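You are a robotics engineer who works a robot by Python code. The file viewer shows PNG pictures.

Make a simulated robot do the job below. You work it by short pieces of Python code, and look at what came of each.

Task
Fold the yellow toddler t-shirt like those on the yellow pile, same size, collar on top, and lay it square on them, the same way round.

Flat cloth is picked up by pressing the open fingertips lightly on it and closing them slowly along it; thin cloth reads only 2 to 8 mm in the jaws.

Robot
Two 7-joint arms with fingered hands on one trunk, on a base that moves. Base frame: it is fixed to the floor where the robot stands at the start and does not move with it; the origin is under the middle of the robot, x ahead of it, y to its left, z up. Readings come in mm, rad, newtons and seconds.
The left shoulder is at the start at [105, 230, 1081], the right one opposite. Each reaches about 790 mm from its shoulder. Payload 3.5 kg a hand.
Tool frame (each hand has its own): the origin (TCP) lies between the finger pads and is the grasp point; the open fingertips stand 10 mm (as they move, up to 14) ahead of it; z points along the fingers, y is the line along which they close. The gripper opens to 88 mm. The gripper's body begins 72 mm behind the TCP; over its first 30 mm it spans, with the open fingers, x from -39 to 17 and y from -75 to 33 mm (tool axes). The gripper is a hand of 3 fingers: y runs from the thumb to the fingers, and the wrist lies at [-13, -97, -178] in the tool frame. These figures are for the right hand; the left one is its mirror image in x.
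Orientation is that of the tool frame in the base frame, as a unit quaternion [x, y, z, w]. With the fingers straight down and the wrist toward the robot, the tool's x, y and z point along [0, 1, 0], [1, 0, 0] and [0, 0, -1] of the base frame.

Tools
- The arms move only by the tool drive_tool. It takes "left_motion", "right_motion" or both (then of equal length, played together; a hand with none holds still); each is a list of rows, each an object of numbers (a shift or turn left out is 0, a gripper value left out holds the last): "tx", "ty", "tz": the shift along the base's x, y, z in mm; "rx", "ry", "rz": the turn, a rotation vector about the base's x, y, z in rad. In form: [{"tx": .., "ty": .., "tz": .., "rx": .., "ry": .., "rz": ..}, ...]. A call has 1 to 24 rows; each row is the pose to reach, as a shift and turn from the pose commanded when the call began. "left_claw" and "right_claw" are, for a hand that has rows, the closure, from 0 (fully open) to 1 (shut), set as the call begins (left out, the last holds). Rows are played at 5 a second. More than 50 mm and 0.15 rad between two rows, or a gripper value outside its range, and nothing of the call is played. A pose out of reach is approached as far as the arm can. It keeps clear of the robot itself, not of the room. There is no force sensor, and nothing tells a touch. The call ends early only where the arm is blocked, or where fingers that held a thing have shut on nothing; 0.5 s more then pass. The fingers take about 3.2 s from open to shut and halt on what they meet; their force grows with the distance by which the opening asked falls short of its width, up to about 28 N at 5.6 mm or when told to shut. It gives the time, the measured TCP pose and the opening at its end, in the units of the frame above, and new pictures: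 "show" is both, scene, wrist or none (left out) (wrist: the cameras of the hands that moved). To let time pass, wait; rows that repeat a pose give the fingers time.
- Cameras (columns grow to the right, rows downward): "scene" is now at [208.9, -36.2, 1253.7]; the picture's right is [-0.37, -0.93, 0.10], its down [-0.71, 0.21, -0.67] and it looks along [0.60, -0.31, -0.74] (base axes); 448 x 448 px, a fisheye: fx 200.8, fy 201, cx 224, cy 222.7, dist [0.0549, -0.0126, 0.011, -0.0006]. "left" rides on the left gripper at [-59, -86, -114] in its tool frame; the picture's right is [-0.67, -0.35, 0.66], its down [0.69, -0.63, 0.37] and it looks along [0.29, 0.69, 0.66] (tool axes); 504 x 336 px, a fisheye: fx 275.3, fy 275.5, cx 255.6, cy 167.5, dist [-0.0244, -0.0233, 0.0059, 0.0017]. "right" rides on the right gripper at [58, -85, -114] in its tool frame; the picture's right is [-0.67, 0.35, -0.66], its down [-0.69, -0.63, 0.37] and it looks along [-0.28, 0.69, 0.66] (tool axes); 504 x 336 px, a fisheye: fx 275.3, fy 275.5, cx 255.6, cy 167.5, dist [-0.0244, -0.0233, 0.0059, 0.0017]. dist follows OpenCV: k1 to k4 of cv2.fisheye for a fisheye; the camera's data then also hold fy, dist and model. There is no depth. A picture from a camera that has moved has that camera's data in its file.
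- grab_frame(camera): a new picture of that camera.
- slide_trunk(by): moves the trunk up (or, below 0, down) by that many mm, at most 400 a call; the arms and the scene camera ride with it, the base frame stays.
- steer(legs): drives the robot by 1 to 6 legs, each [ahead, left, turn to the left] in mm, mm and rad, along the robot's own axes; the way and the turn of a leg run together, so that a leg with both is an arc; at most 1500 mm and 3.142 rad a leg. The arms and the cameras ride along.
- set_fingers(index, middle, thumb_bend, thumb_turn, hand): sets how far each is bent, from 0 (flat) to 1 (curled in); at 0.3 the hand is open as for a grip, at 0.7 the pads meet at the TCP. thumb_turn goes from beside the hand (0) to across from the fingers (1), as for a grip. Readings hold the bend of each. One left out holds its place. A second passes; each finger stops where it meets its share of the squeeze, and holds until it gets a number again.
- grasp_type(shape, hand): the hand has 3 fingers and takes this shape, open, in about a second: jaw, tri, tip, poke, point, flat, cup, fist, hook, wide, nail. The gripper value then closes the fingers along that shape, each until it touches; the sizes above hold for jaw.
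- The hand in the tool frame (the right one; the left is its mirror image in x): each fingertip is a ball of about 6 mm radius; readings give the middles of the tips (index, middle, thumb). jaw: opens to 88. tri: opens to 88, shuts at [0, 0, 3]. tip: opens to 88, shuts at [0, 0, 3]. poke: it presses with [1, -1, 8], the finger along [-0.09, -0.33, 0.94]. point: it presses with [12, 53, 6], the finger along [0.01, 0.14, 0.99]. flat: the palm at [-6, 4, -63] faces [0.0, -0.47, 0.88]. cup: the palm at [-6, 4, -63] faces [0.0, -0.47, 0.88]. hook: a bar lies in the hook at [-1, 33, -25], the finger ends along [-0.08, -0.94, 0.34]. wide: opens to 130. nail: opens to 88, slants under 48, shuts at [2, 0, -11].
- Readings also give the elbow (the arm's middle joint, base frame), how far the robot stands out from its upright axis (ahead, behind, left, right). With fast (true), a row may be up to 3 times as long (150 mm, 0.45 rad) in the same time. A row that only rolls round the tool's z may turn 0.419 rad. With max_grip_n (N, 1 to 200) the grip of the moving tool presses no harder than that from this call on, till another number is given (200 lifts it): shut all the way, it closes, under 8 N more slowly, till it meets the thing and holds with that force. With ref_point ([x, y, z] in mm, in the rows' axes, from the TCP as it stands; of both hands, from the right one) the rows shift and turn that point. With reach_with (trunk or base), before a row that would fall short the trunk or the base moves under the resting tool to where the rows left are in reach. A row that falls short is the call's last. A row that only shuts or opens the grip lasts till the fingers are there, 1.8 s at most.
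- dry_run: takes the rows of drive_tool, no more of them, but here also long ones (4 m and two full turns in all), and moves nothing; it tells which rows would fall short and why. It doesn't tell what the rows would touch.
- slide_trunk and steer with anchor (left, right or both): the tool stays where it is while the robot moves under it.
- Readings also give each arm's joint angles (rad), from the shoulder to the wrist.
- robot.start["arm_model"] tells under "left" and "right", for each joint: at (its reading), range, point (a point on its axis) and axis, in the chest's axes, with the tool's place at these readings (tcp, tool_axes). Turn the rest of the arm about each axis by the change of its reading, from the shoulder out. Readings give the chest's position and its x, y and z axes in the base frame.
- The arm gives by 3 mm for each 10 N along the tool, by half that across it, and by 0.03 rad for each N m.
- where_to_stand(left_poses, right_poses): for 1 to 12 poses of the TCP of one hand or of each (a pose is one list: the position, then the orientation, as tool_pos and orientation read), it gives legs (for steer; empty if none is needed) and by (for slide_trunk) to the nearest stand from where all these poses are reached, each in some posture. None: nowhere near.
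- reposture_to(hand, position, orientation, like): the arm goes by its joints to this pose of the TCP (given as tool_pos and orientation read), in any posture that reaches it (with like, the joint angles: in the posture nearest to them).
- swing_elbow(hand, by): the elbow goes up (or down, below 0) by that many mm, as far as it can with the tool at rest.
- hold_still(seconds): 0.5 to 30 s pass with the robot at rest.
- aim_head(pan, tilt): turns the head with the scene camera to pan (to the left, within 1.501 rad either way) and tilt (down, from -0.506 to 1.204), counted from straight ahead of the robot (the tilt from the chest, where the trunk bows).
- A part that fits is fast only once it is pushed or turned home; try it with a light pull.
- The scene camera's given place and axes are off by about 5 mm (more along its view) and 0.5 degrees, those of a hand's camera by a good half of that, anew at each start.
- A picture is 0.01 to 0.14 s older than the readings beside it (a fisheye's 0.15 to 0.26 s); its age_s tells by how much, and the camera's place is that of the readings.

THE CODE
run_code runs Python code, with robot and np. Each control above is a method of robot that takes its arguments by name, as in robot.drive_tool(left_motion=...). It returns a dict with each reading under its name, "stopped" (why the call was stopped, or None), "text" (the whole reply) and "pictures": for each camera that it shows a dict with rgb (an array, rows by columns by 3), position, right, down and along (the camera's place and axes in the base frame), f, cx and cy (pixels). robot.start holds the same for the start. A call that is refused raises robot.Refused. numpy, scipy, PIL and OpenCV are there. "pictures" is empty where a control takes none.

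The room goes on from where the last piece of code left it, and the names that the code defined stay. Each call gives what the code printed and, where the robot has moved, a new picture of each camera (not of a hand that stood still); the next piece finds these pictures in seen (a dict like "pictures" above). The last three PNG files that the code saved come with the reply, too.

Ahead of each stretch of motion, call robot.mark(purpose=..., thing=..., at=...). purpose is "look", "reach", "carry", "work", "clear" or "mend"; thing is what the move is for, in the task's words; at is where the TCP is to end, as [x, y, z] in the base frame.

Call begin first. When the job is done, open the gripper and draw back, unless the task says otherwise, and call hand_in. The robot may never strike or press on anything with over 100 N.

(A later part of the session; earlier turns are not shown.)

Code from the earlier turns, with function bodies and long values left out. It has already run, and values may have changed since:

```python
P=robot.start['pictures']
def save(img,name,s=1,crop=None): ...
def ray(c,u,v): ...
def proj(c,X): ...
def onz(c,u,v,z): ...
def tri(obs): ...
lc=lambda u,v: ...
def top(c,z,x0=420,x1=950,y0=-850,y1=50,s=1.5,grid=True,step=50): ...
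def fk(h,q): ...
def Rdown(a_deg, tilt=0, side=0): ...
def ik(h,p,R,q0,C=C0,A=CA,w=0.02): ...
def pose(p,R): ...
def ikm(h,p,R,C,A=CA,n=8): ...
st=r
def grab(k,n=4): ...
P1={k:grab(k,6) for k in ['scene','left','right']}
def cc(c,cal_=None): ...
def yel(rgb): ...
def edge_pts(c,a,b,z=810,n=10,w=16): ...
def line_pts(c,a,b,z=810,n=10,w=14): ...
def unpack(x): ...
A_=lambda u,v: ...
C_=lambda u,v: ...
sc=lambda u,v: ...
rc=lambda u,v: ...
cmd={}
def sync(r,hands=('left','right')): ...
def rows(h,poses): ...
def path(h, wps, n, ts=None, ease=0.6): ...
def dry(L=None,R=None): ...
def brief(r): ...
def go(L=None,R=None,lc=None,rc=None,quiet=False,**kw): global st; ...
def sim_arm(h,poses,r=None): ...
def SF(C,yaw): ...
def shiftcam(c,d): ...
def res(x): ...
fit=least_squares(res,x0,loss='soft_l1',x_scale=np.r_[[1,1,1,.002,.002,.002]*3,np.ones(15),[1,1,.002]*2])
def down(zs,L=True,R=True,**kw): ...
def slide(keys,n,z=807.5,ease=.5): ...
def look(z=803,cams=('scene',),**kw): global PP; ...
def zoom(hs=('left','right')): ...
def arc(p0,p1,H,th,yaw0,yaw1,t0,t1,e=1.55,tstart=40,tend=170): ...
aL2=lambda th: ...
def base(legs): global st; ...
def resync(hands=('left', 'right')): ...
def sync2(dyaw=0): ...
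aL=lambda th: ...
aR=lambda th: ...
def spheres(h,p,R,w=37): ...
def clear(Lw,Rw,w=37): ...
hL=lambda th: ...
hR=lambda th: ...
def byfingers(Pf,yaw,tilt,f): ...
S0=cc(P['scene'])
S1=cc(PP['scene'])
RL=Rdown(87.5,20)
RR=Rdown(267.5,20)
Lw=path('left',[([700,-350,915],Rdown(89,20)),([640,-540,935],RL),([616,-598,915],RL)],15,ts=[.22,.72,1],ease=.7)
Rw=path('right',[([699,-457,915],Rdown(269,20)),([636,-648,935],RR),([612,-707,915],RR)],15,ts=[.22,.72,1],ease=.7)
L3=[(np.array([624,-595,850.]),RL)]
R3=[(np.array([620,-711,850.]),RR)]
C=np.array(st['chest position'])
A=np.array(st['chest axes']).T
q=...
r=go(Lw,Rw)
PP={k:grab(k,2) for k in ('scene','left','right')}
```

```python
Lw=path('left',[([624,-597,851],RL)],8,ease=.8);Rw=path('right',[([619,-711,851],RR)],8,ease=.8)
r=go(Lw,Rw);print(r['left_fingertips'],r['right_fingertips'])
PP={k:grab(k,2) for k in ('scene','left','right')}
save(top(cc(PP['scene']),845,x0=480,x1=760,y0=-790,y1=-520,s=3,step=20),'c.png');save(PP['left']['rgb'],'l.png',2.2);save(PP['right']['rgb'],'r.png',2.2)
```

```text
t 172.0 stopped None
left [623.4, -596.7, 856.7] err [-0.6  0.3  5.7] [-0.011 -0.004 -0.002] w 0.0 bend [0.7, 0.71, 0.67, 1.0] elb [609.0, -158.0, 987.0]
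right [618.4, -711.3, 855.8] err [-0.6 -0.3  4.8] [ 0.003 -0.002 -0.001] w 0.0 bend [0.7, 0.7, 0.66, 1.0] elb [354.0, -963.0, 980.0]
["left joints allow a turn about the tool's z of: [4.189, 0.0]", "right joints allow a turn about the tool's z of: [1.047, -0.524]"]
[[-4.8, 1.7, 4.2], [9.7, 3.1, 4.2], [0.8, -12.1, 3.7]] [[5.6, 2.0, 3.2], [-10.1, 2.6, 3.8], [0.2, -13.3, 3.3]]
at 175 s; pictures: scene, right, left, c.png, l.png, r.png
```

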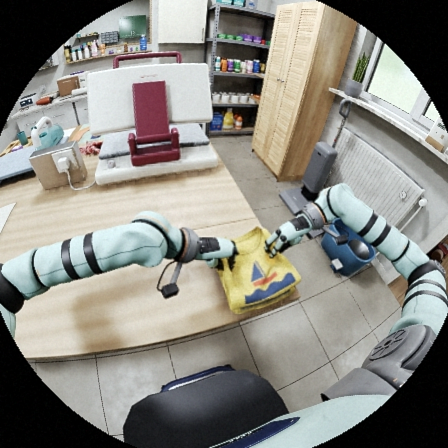

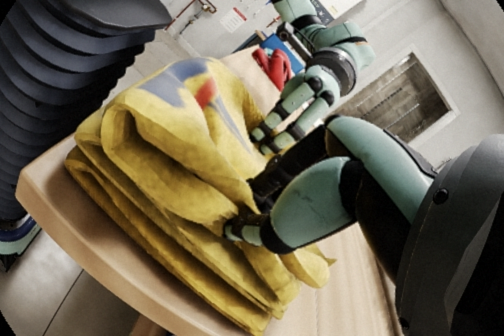

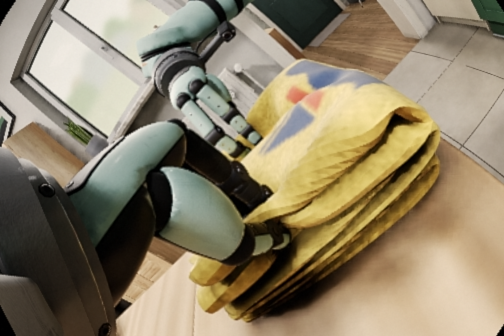

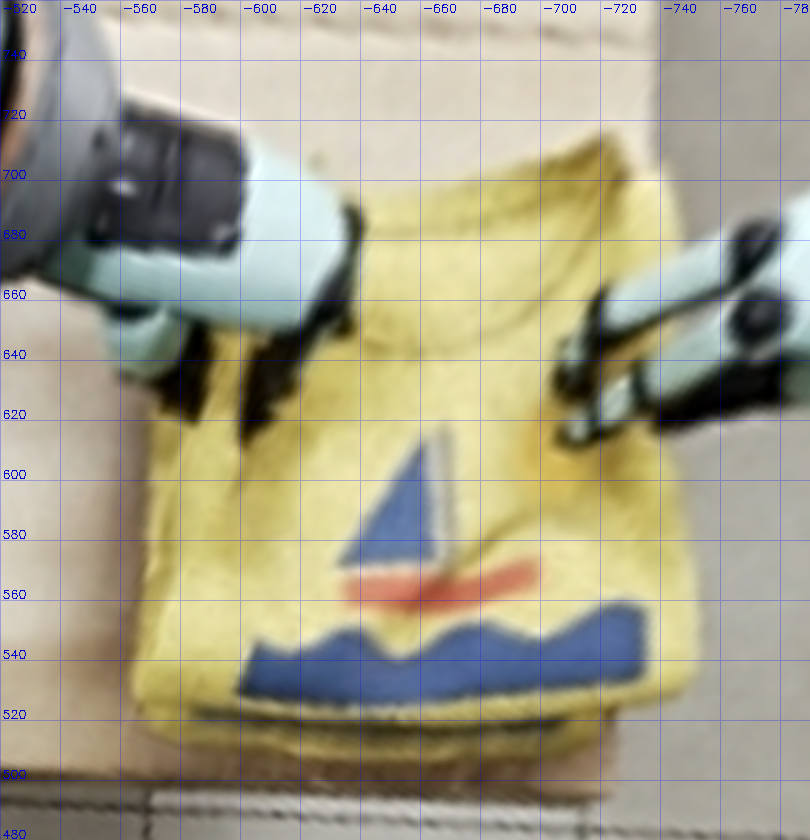

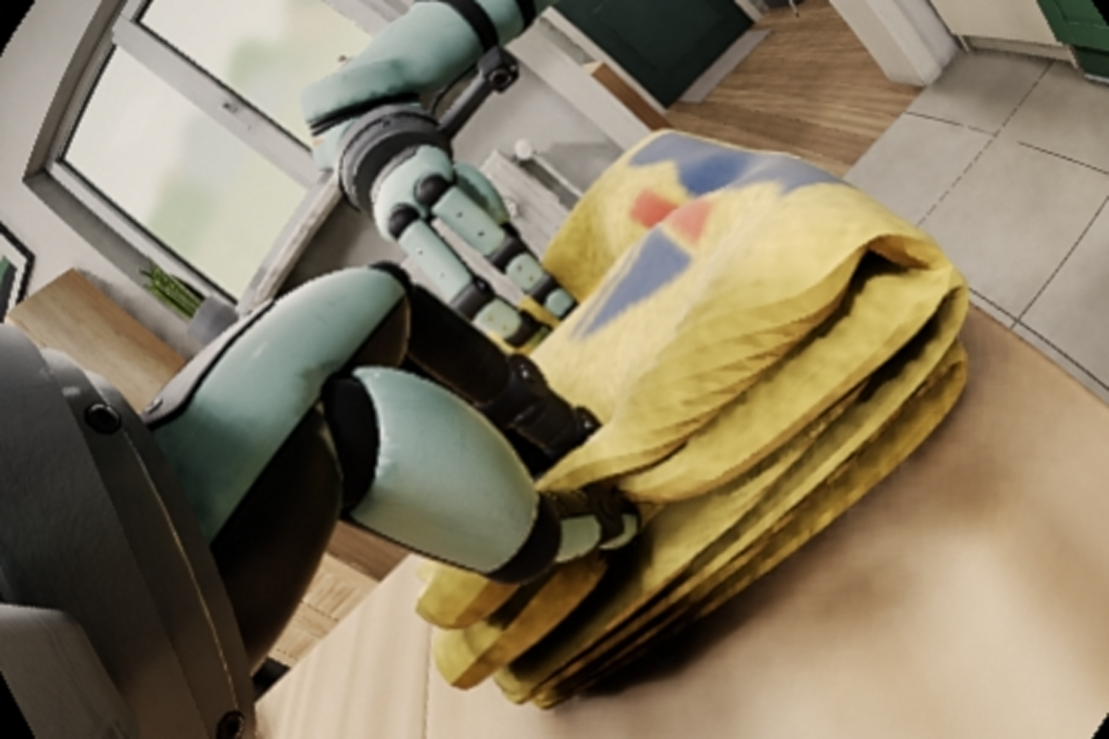

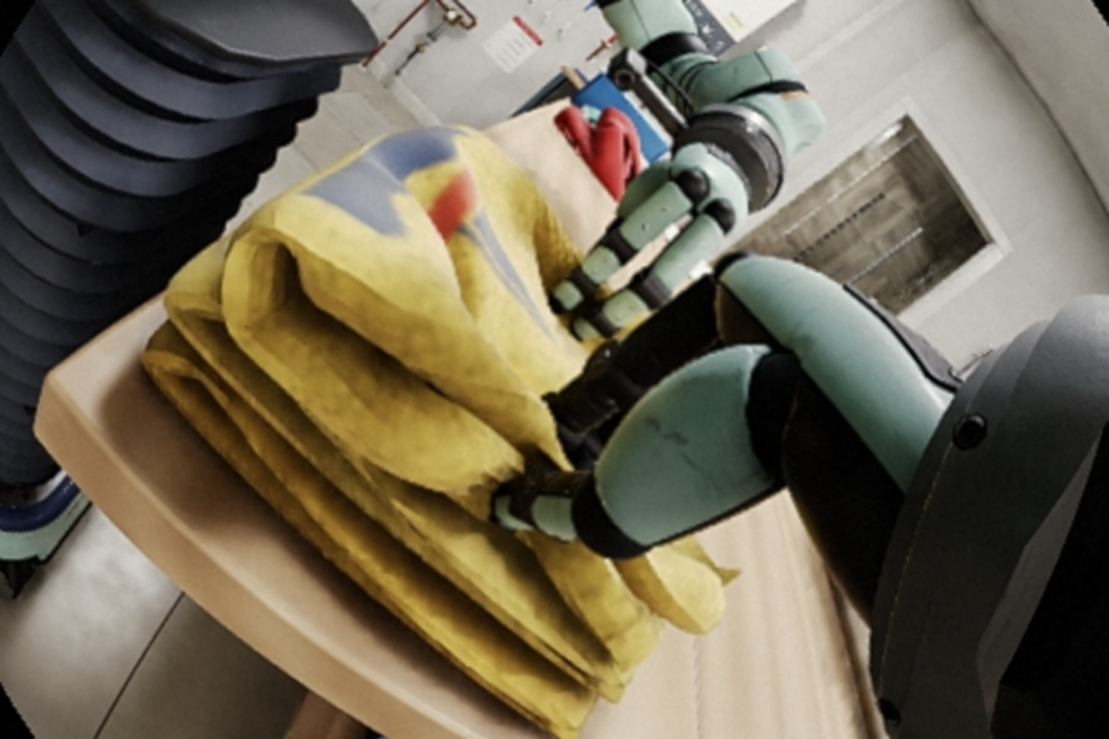

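```python
Lw=path('left',[([624.5,-597,859],Rdown(85,20))],3);Rw=path('right',[([613.5,-711,859],Rdown(265,20))],3)
r=go(Lw,Rw)
robot.mark(purpose="clear",thing="folded yellow t-shirt on the yellow pile",at=[611,-735,862])
PfL=cmd['left'][0]+cmd['left'][1]@[0,2.5,3];PfR=cmd['right'][0]+cmd['right'][1]@[0,2.5,3];print(PfL,PfR)
fs=[4,6.5,9.3,12,14.8,17.5,20.3,23,25.7,28];tl=[17,13.5,10.5,8,6.5,5,4,3.5,3,3]
Lc=[byfingers(PfL,85,t_,f) for f,t_ in zip(fs,tl)];Rc=[byfingers(PfR,265,t_,f) for f,t_ in zip(fs,tl)]
r=go(Lc,Rc,lc=.5,rc=.5);print(r['left_fingertips'],r['right_fingertips'])
PP={k:grab(k,2) for k in ('scene','left','right')}
save(top(cc(PP['scene']),855,x0=480,x1=760,y0=-790,y1=-520,s=3,step=20),'c.png');save(PP['left']['rgb'],'l.png',2.2);save(PP['right']['rgb'],'r.png',2.2)
```

```text
t 175.5 stopped None
left [624.8, -597.0, 859.4] err [0.3 0.  0.4] [-0.001  0.002 -0.004] w 0.0 bend [0.7, 0.71, 0.67, 1.0] elb [611.0, -160.0, 990.0]
right [614.5, -711.8, 858.8] err [ 1.  -0.8 -0.2] [ 0.001 -0.001  0.002] w 0.0 bend [0.7, 0.7, 0.66, 1.0] elb [342.0, -966.0, 984.0]
["left joints allow a turn about the tool's z of: [4.014, -1.92]", "right joints allow a turn about the tool's z of: [0.873, -0.524]"]
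[ 624.2058 -600.3624  857.036 ] [ 613.7942 -707.6376  857.036 ]
t 178.4 stopped None
left [627.2, -572.4, 858.7] err [ 0.5 -0.   0.1] [-0.008 -0.    -0.007] w 44.2 bend [0.5, 0.5, 0.5, 1.0] elb [622.0, -179.0, 1046.0]
right [612.1, -735.7, 857.6] err [ 0.8 -0.1 -1. ] [0.006 0.002 0.001] w 44.3 bend [0.51, 0.5, 0.5, 1.0] elb [356.0, -971.0, 1038.0]
["left joints allow a turn about the tool's z of: [1.571, -1.92]", "right joints allow a turn about the tool's z of: [2.443, -0.873]"]
[[-4.7, 28.3, 2.7], [8.9, 28.2, 2.2], [0.4, -29.6, 1.6]] [[5.9, 28.8, 3.1], [-8.6, 28.4, 3.3], [0.4, -29.5, 3.4]]
at 179 s; pictures: scene, right, left, c.png, l.png, r.png
```

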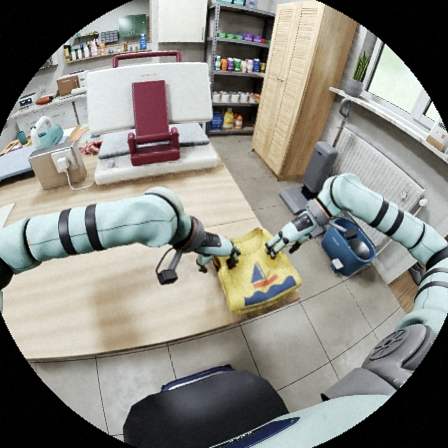

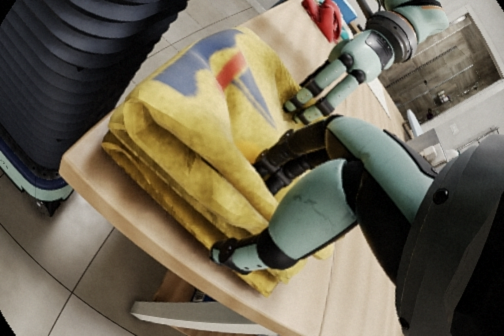

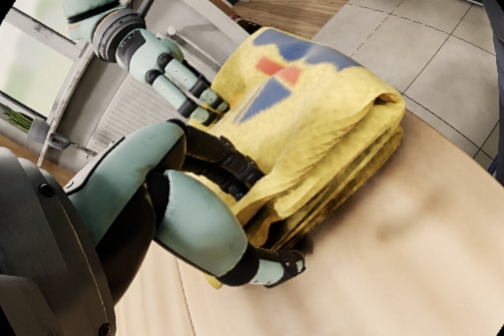

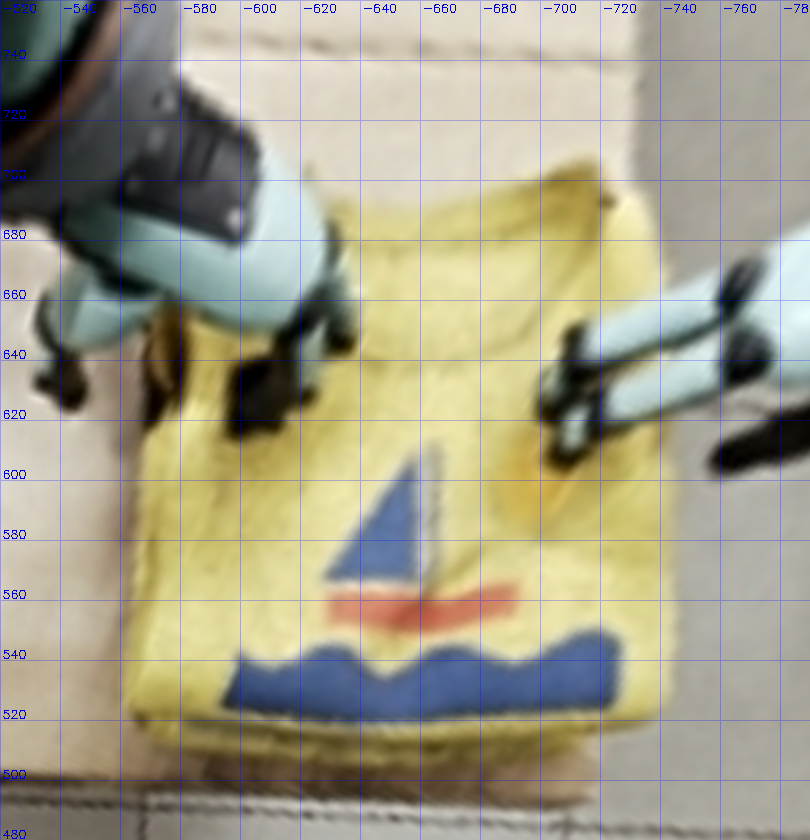

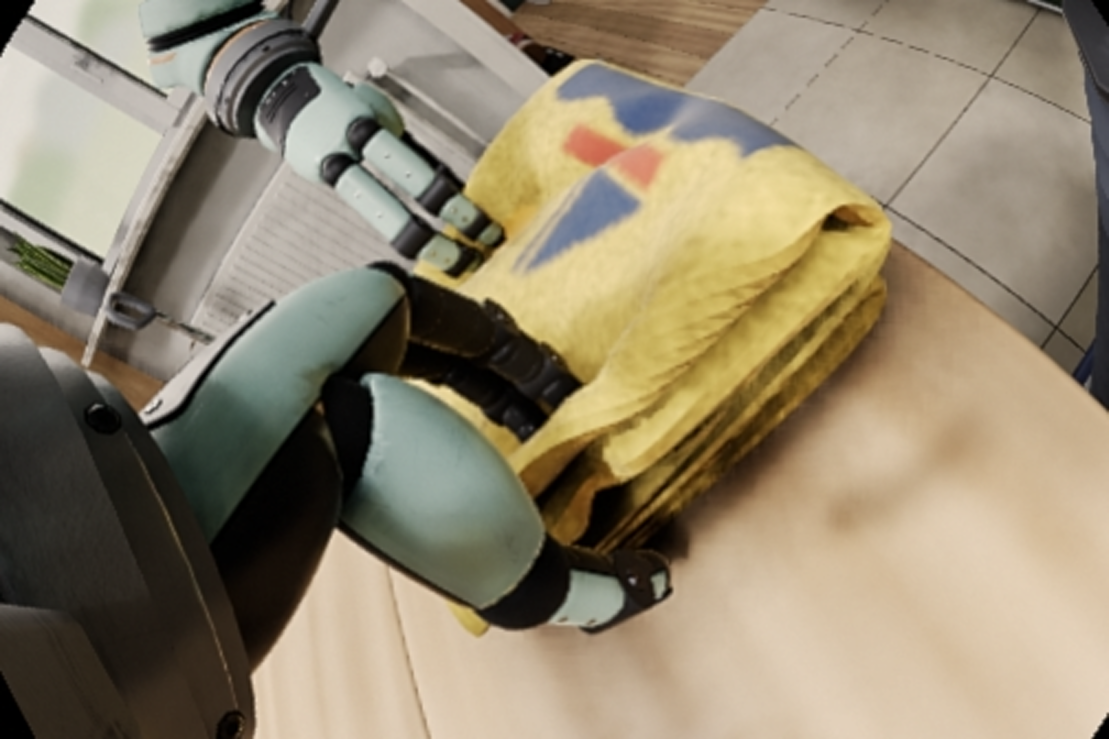

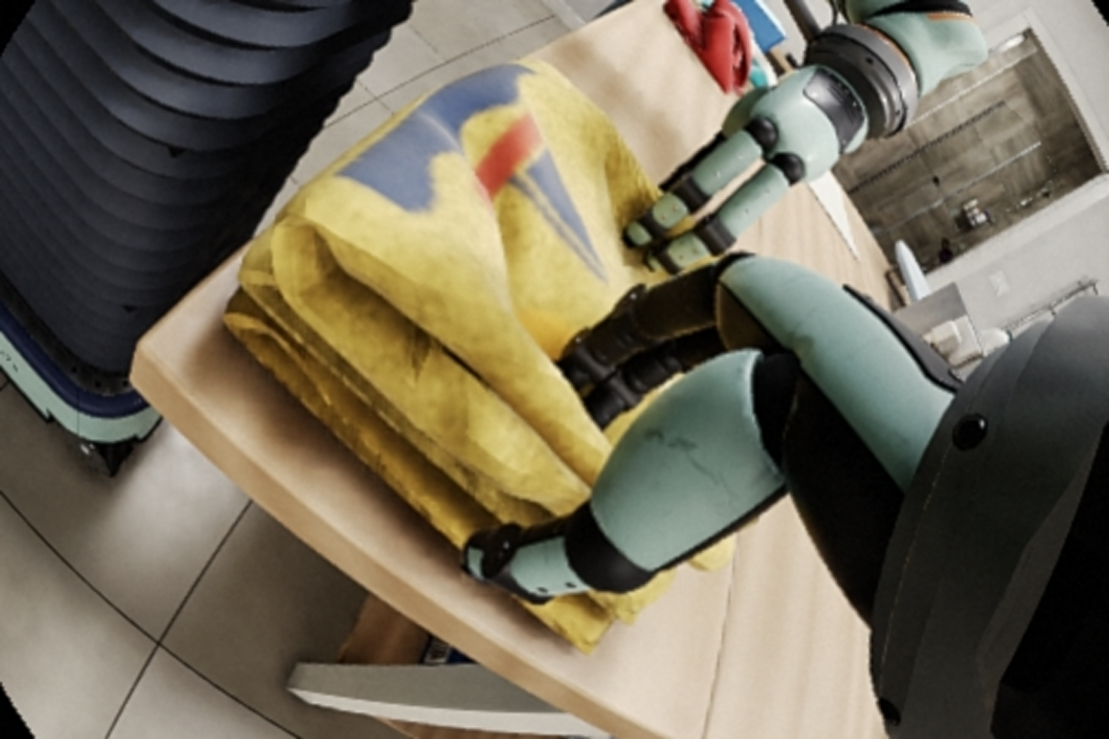

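```python
vl=np.array([.087,.996,0]);pl,Rl=cmd['left'];pr,Rr_=cmd['right']
robot.mark(purpose="work",thing="smooth the folded yellow t-shirt on the pile",at=[float(v) for v in pr-vl*36+[0,0,60]])
prof=[(3,0),(8,.7),(14,1.7),(20,3),(26,5),(32,10),(37,22),(40,42),(41,58)]
Lw=[(pl+vl*a+[0,0,b],Rl) for a,b in prof];Rw=[(pr-vl*a+[0,0,b],Rr_) for a,b in prof]
r=go(Lw,Rw)
PP={k:grab(k,4) for k in ('scene','left','right')}
save(top(cc(PP['scene']),855,x0=480,x1=760,y0=-790,y1=-520,s=3,step=20),'c.png');save(PP['left']['rgb'],'l.png',2.2);save(PP['right']['rgb'],'r.png',2.2)
```

```text
t 181.7 stopped None
left [630.7, -531.7, 916.8] err [ 0.5 -0.2  0.2] [-0.008 -0.    -0.007] w 44.3 bend [0.5, 0.5, 0.5, 1.0] elb [617.0, -139.0, 1082.0]
right [608.0, -776.1, 915.7] err [ 0.2  0.4 -0.9] [0.004 0.002 0.001] w 44.2 bend [0.5, 0.5, 0.5, 1.0] elb [336.0, -973.0, 1073.0]
["left joints allow a turn about the tool's z of: [1.222, -2.269]", "right joints allow a turn about the tool's z of: [2.618, -0.175]"]
at 182 s; pictures: scene, right, left, c.png, l.png, r.png
```

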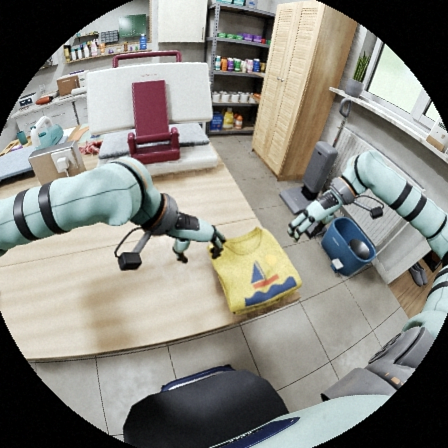

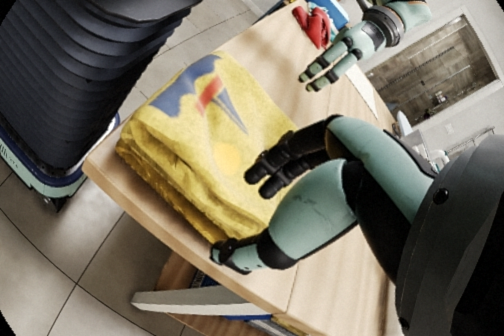

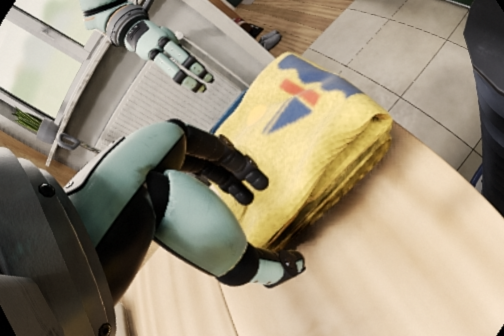

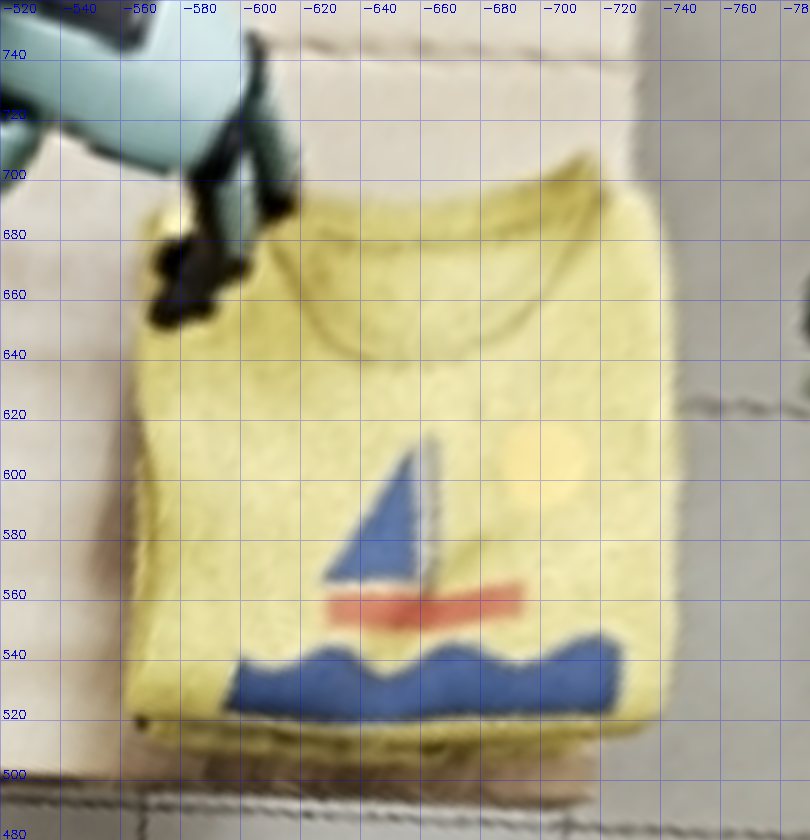

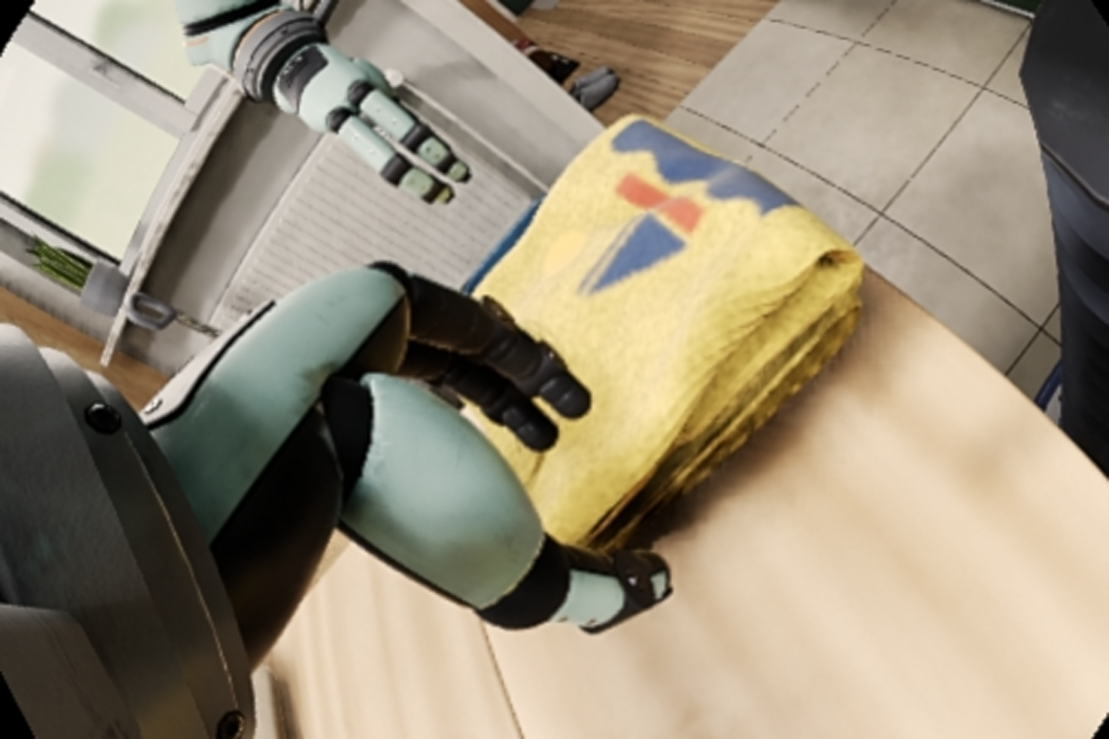

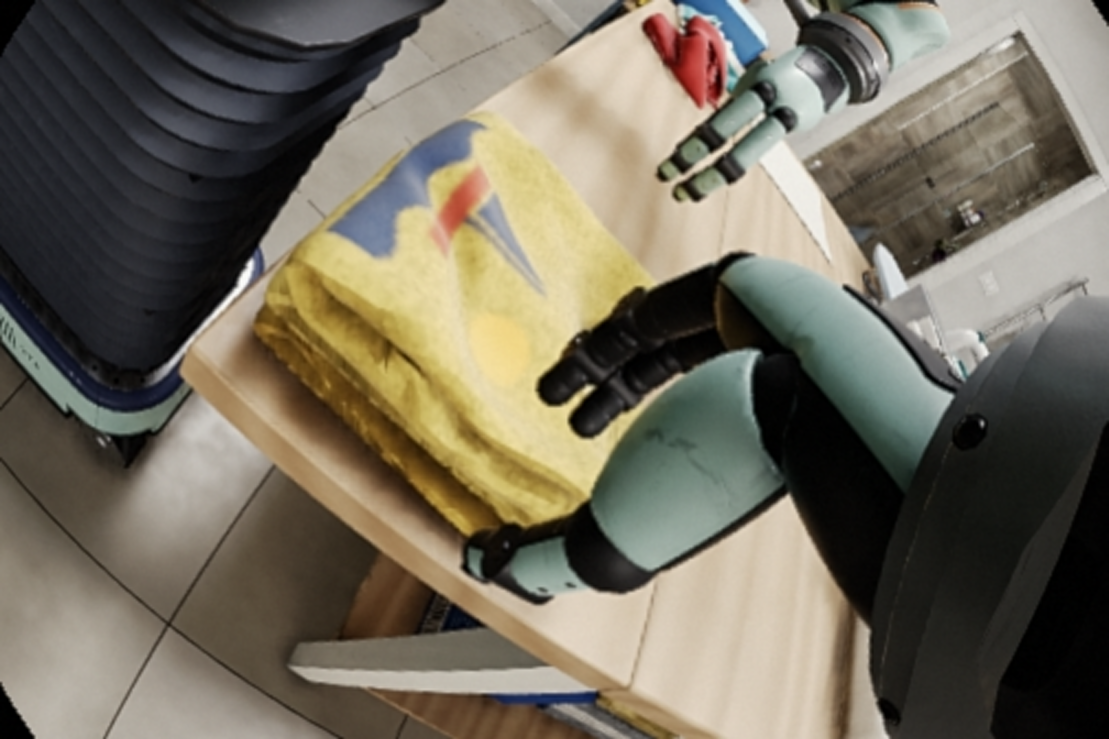

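```python
Sn,Ln,Rn=cc(PP['scene']),cc(PP['left']),cc(PP['right'])
def tv(x,y,z=855): uv=proj(Sn,[x,y,z]);return (Sn,uv[0],uv[1])
l_=lambda u,v:(Ln,(u+.5)/2.2-.5,(v+.5)/2.2-.5)
r_2=lambda u,v:(Rn,(u+.5)/2.2-.5,(v+.5)/2.2-.5)
print('sun',tri([tv(605,-701),l_(560,254),r_2(499,349)]))
print('hull R',tri([tv(560,-694),l_(621,183),r_2(439,243)]))
print('hull L',tri([tv(557,-629),l_(698,220),r_2(482,177)]))
print('sail tip',tri([tv(613,-660),l_(580,292),r_2(541,292)]))
print('wave R',tri([tv(524,-725),l_(638,121),r_2(329,230)]))
# the pile alone (scene picture from the same stand, taken earlier) against the present picture
old=cc(seen_old) if 'seen_old' in globals() else cc(shiftcam(P1['right'],fit.x[36:39]))
a=top(old,832,x0=490,x1=740,y0=-770,y1=-540,s=3,step=20);b=top(Sn,860,x0=490,x1=740,y0=-770,y1=-540,s=3,step=20)
save(np.hstack([a,b]),'cmp.png');save(PP['scene']['rgb'],'c.png',8,(195,210,320,330))
```

```text
sun (array([ 604. , -696.7,  861.5]), [1.9, 1.6, 0.7])
hull R (array([ 556.8, -684.1,  870.1]), [2.3, 2.0, 1.2])
hull L (array([ 553. , -623.3,  868.2]), [0.5, 0.4, 0.4])
sail tip (array([ 608.7, -654.6,  866.2]), [0.9, 1.4, 0.6])
wave R (array([ 522.4, -716. ,  867.3]), [1.7, 2.0, 1.1])
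at 182 s; pictures: cmp.png, c.png
```

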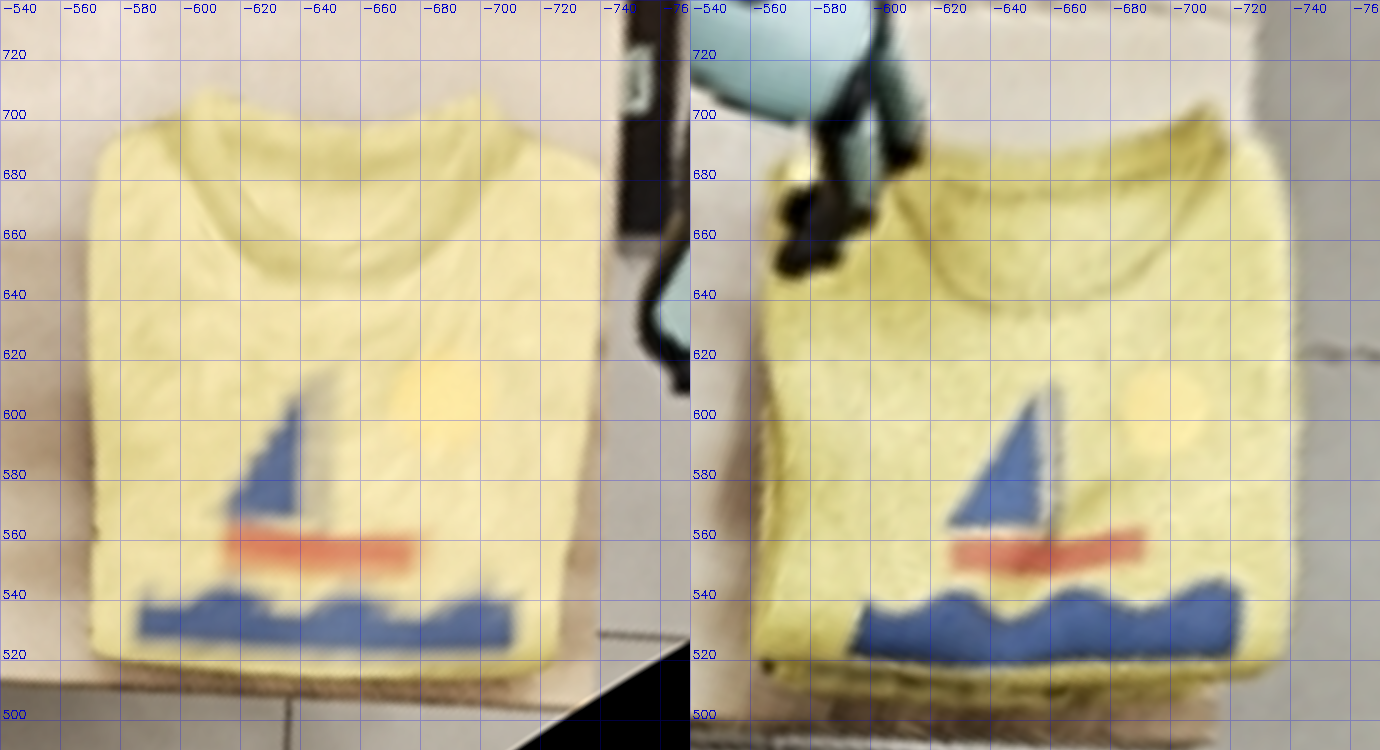

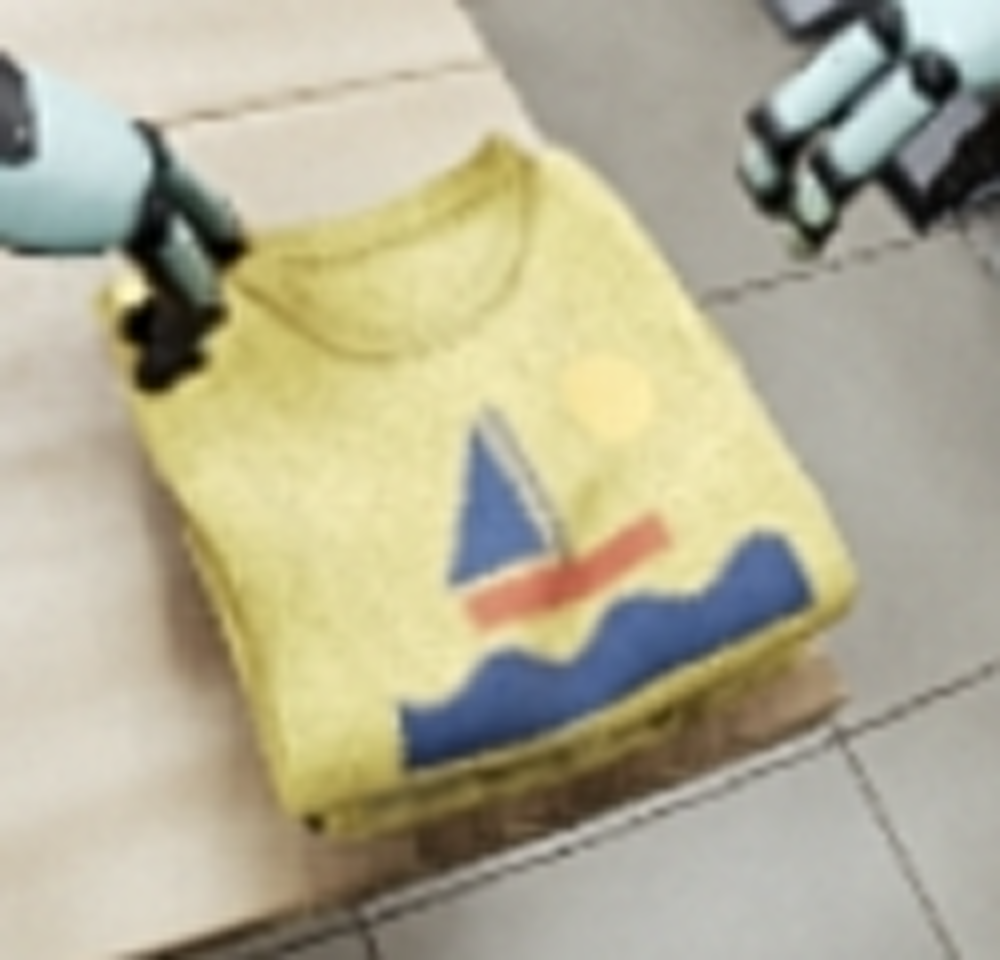

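```python
Lw=path('left',[([622,-440,1010],Rdown(100,3))],8);Rw=path('right',[([600,-830,1010],Rdown(255,3))],8)
t=dry(Lw,Rw)
robot.mark(purpose="clear",thing="folded yellow t-shirt on the yellow pile",at=[600,-830,1010])
if t.startswith('every'): r=go(Lw,Rw,lc=0,rc=0)
PP={k:grab(k,4) for k in ('scene','left','right')}
save(top(cc(PP['scene']),860,x0=490,x1=740,y0=-770,y1=-540,s=3,step=20),'c.png');save(PP['right']['rgb'],'r.png',2.2);save(PP['left']['rgb'],'l.png',2.2)
```

```text
DRY right hand would fall short: row 7, 8 (row 7: joint 5 at its end (1 is at the shoulder); short by 8.0 mm and 0.017 rad; another posture of the arm reaches the last pose; with reach_with the robot looks for a place from which the rows are in reach)
left fingertips at the last pose, as now bent (base frame): [[622.0, -469.0, 1008.0], [637.0, -466.0, 1008.0], [618.0, -412.0, 1006.0]]
right fingertips at the last pose, as now bent (base frame): [[603.0, -801.0, 1008.0], [616.0, -805.0, 1008.0], [593.0, -858.0, 1005.0]]
at 182 s; pictures: scene, c.png, r.png, l.png
```

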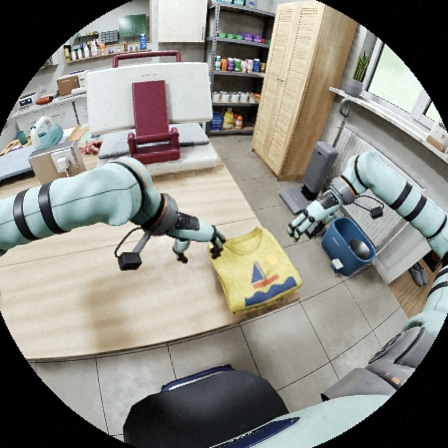

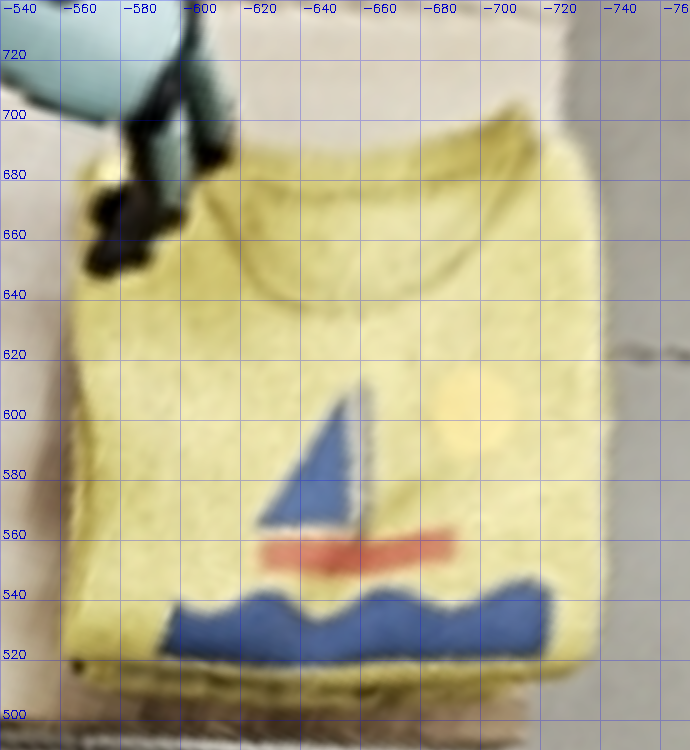

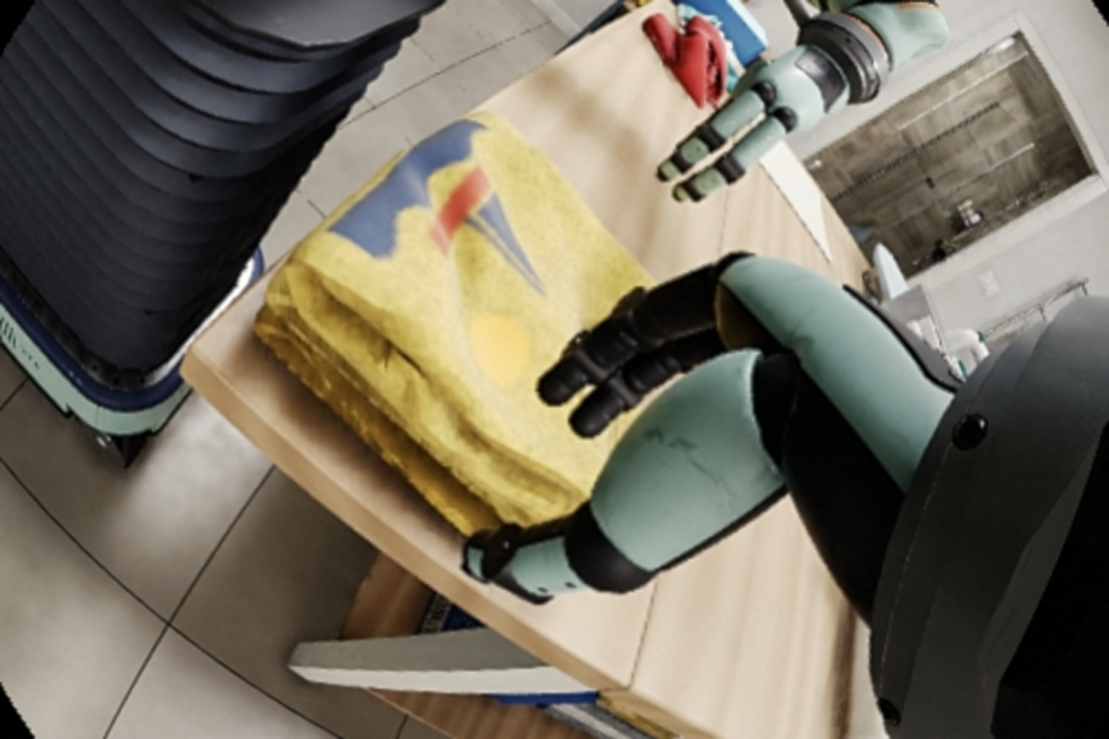

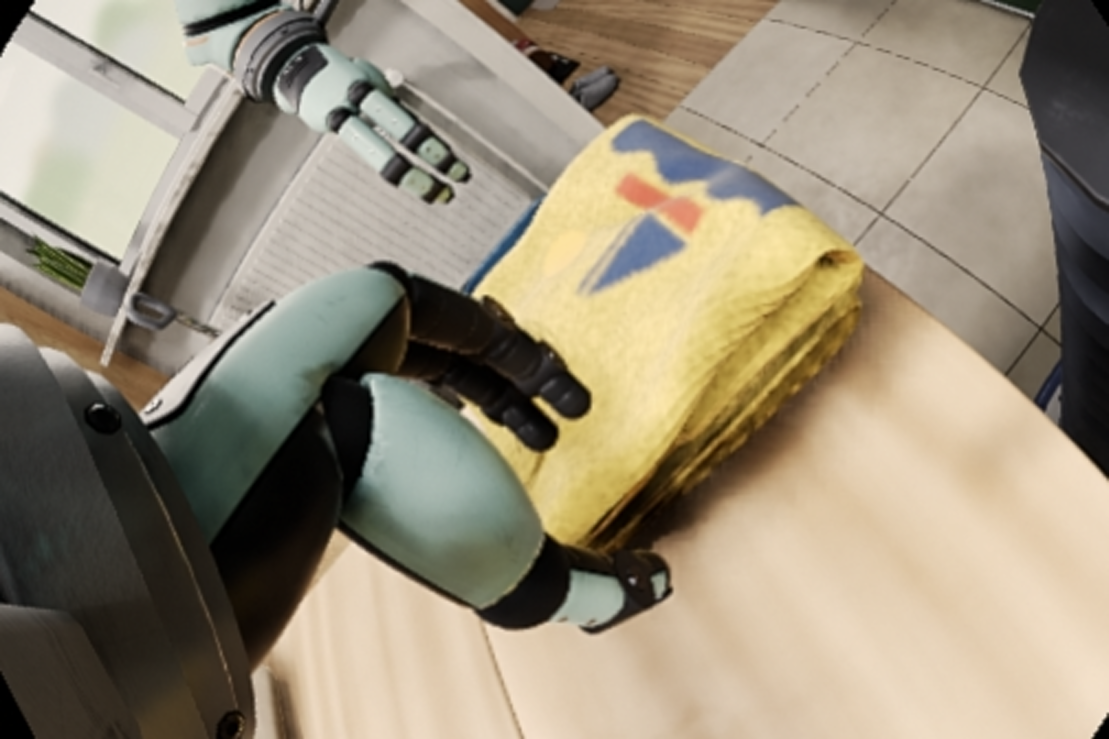

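```python
Lw=path('left',[([622,-440,1010],Rdown(100,3))],8);Rw=path('right',[([600,-810,1010],Rdown(235,3))],8)
t=dry(Lw,Rw)
robot.mark(purpose="clear",thing="folded yellow t-shirt on the yellow pile",at=[600,-810,1010])
if t.startswith('every'): r=go(Lw,Rw,lc=0,rc=0)
PP={k:grab(k,4) for k in ('scene','left','right')}
save(top(cc(PP['scene']),860,x0=490,x1=740,y0=-770,y1=-540,s=3,step=20),'c.png');save(PP['right']['rgb'],'r.png',2.2);save(PP['left']['rgb'],'l.png',2.2)
```

```text
DRY every row is in reach
left fingertips at the last pose, as now bent (base frame): [[622.0, -469.0, 1008.0], [637.0, -466.0, 1008.0], [618.0, -412.0, 1006.0]]
right fingertips at the last pose, as now bent (base frame): [[612.0, -784.0, 1008.0], [624.0, -792.0, 1008.0], [584.0, -833.0, 1005.0]]
t 183.8 stopped None
left [622.7, -440.5, 1010.3] err [ 0.7 -0.5  0.3] [-0.004 -0.002 -0.008] w 82.9 bend [0.3, 0.3, 0.34, 0.97] elb [568.0, -50.0, 1156.0]
right [599.7, -810.1, 1009.2] err [-0.3 -0.1 -0.8] [ 0.005 -0.004  0.003] w 82.1 bend [0.31, 0.3, 0.34, 0.98] elb [294.1, -976.0, 1063.0]
["left joints allow a turn about the tool's z of: [1.047, -2.443]", "right joints allow a turn about the tool's z of: [2.094, -0.349]"]
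at 184 s; pictures: scene, right, left, c.png, r.png, l.png
```

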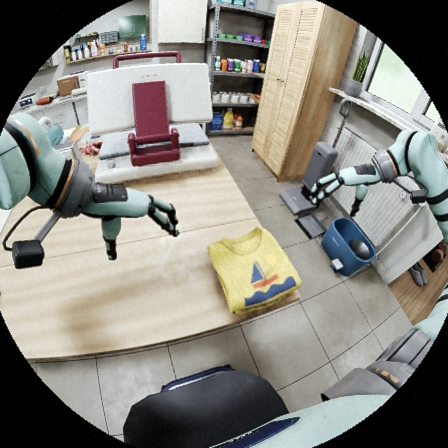

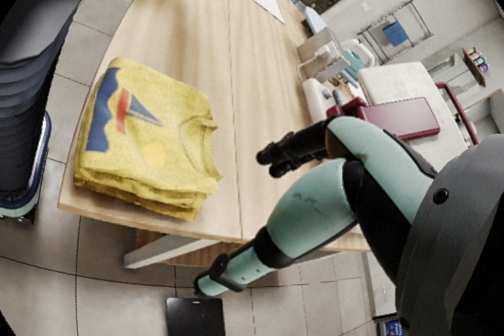

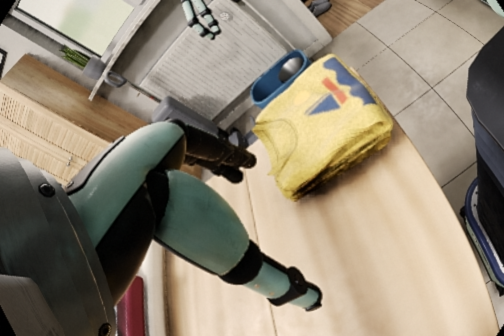

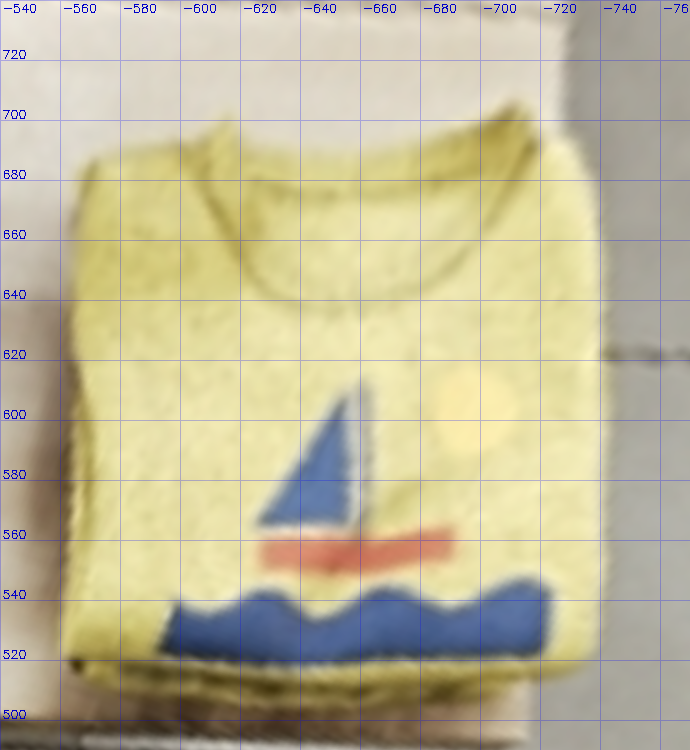

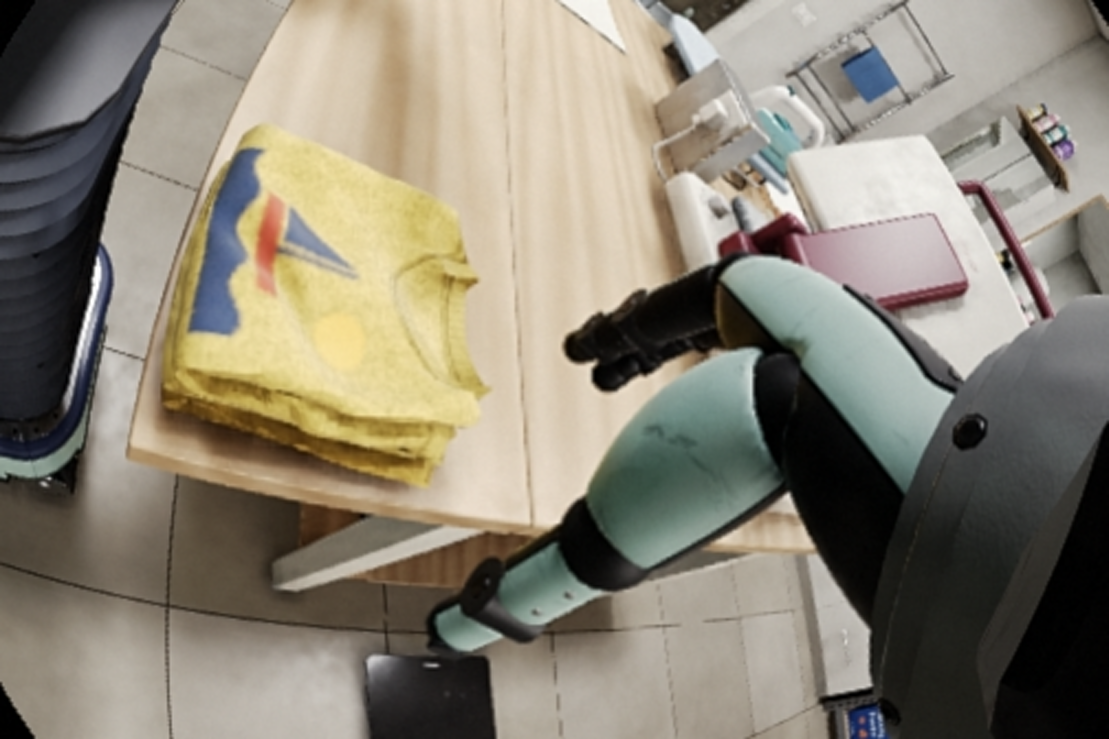

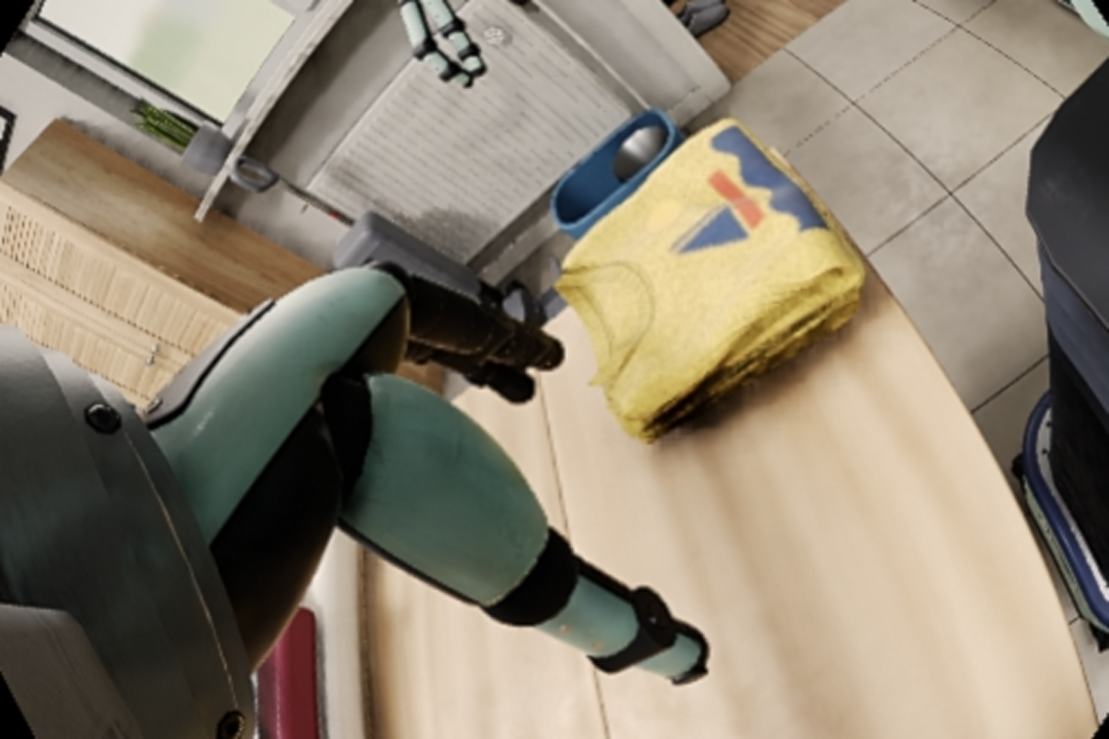

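Request:
hand_in()

```text
Handed in.
```

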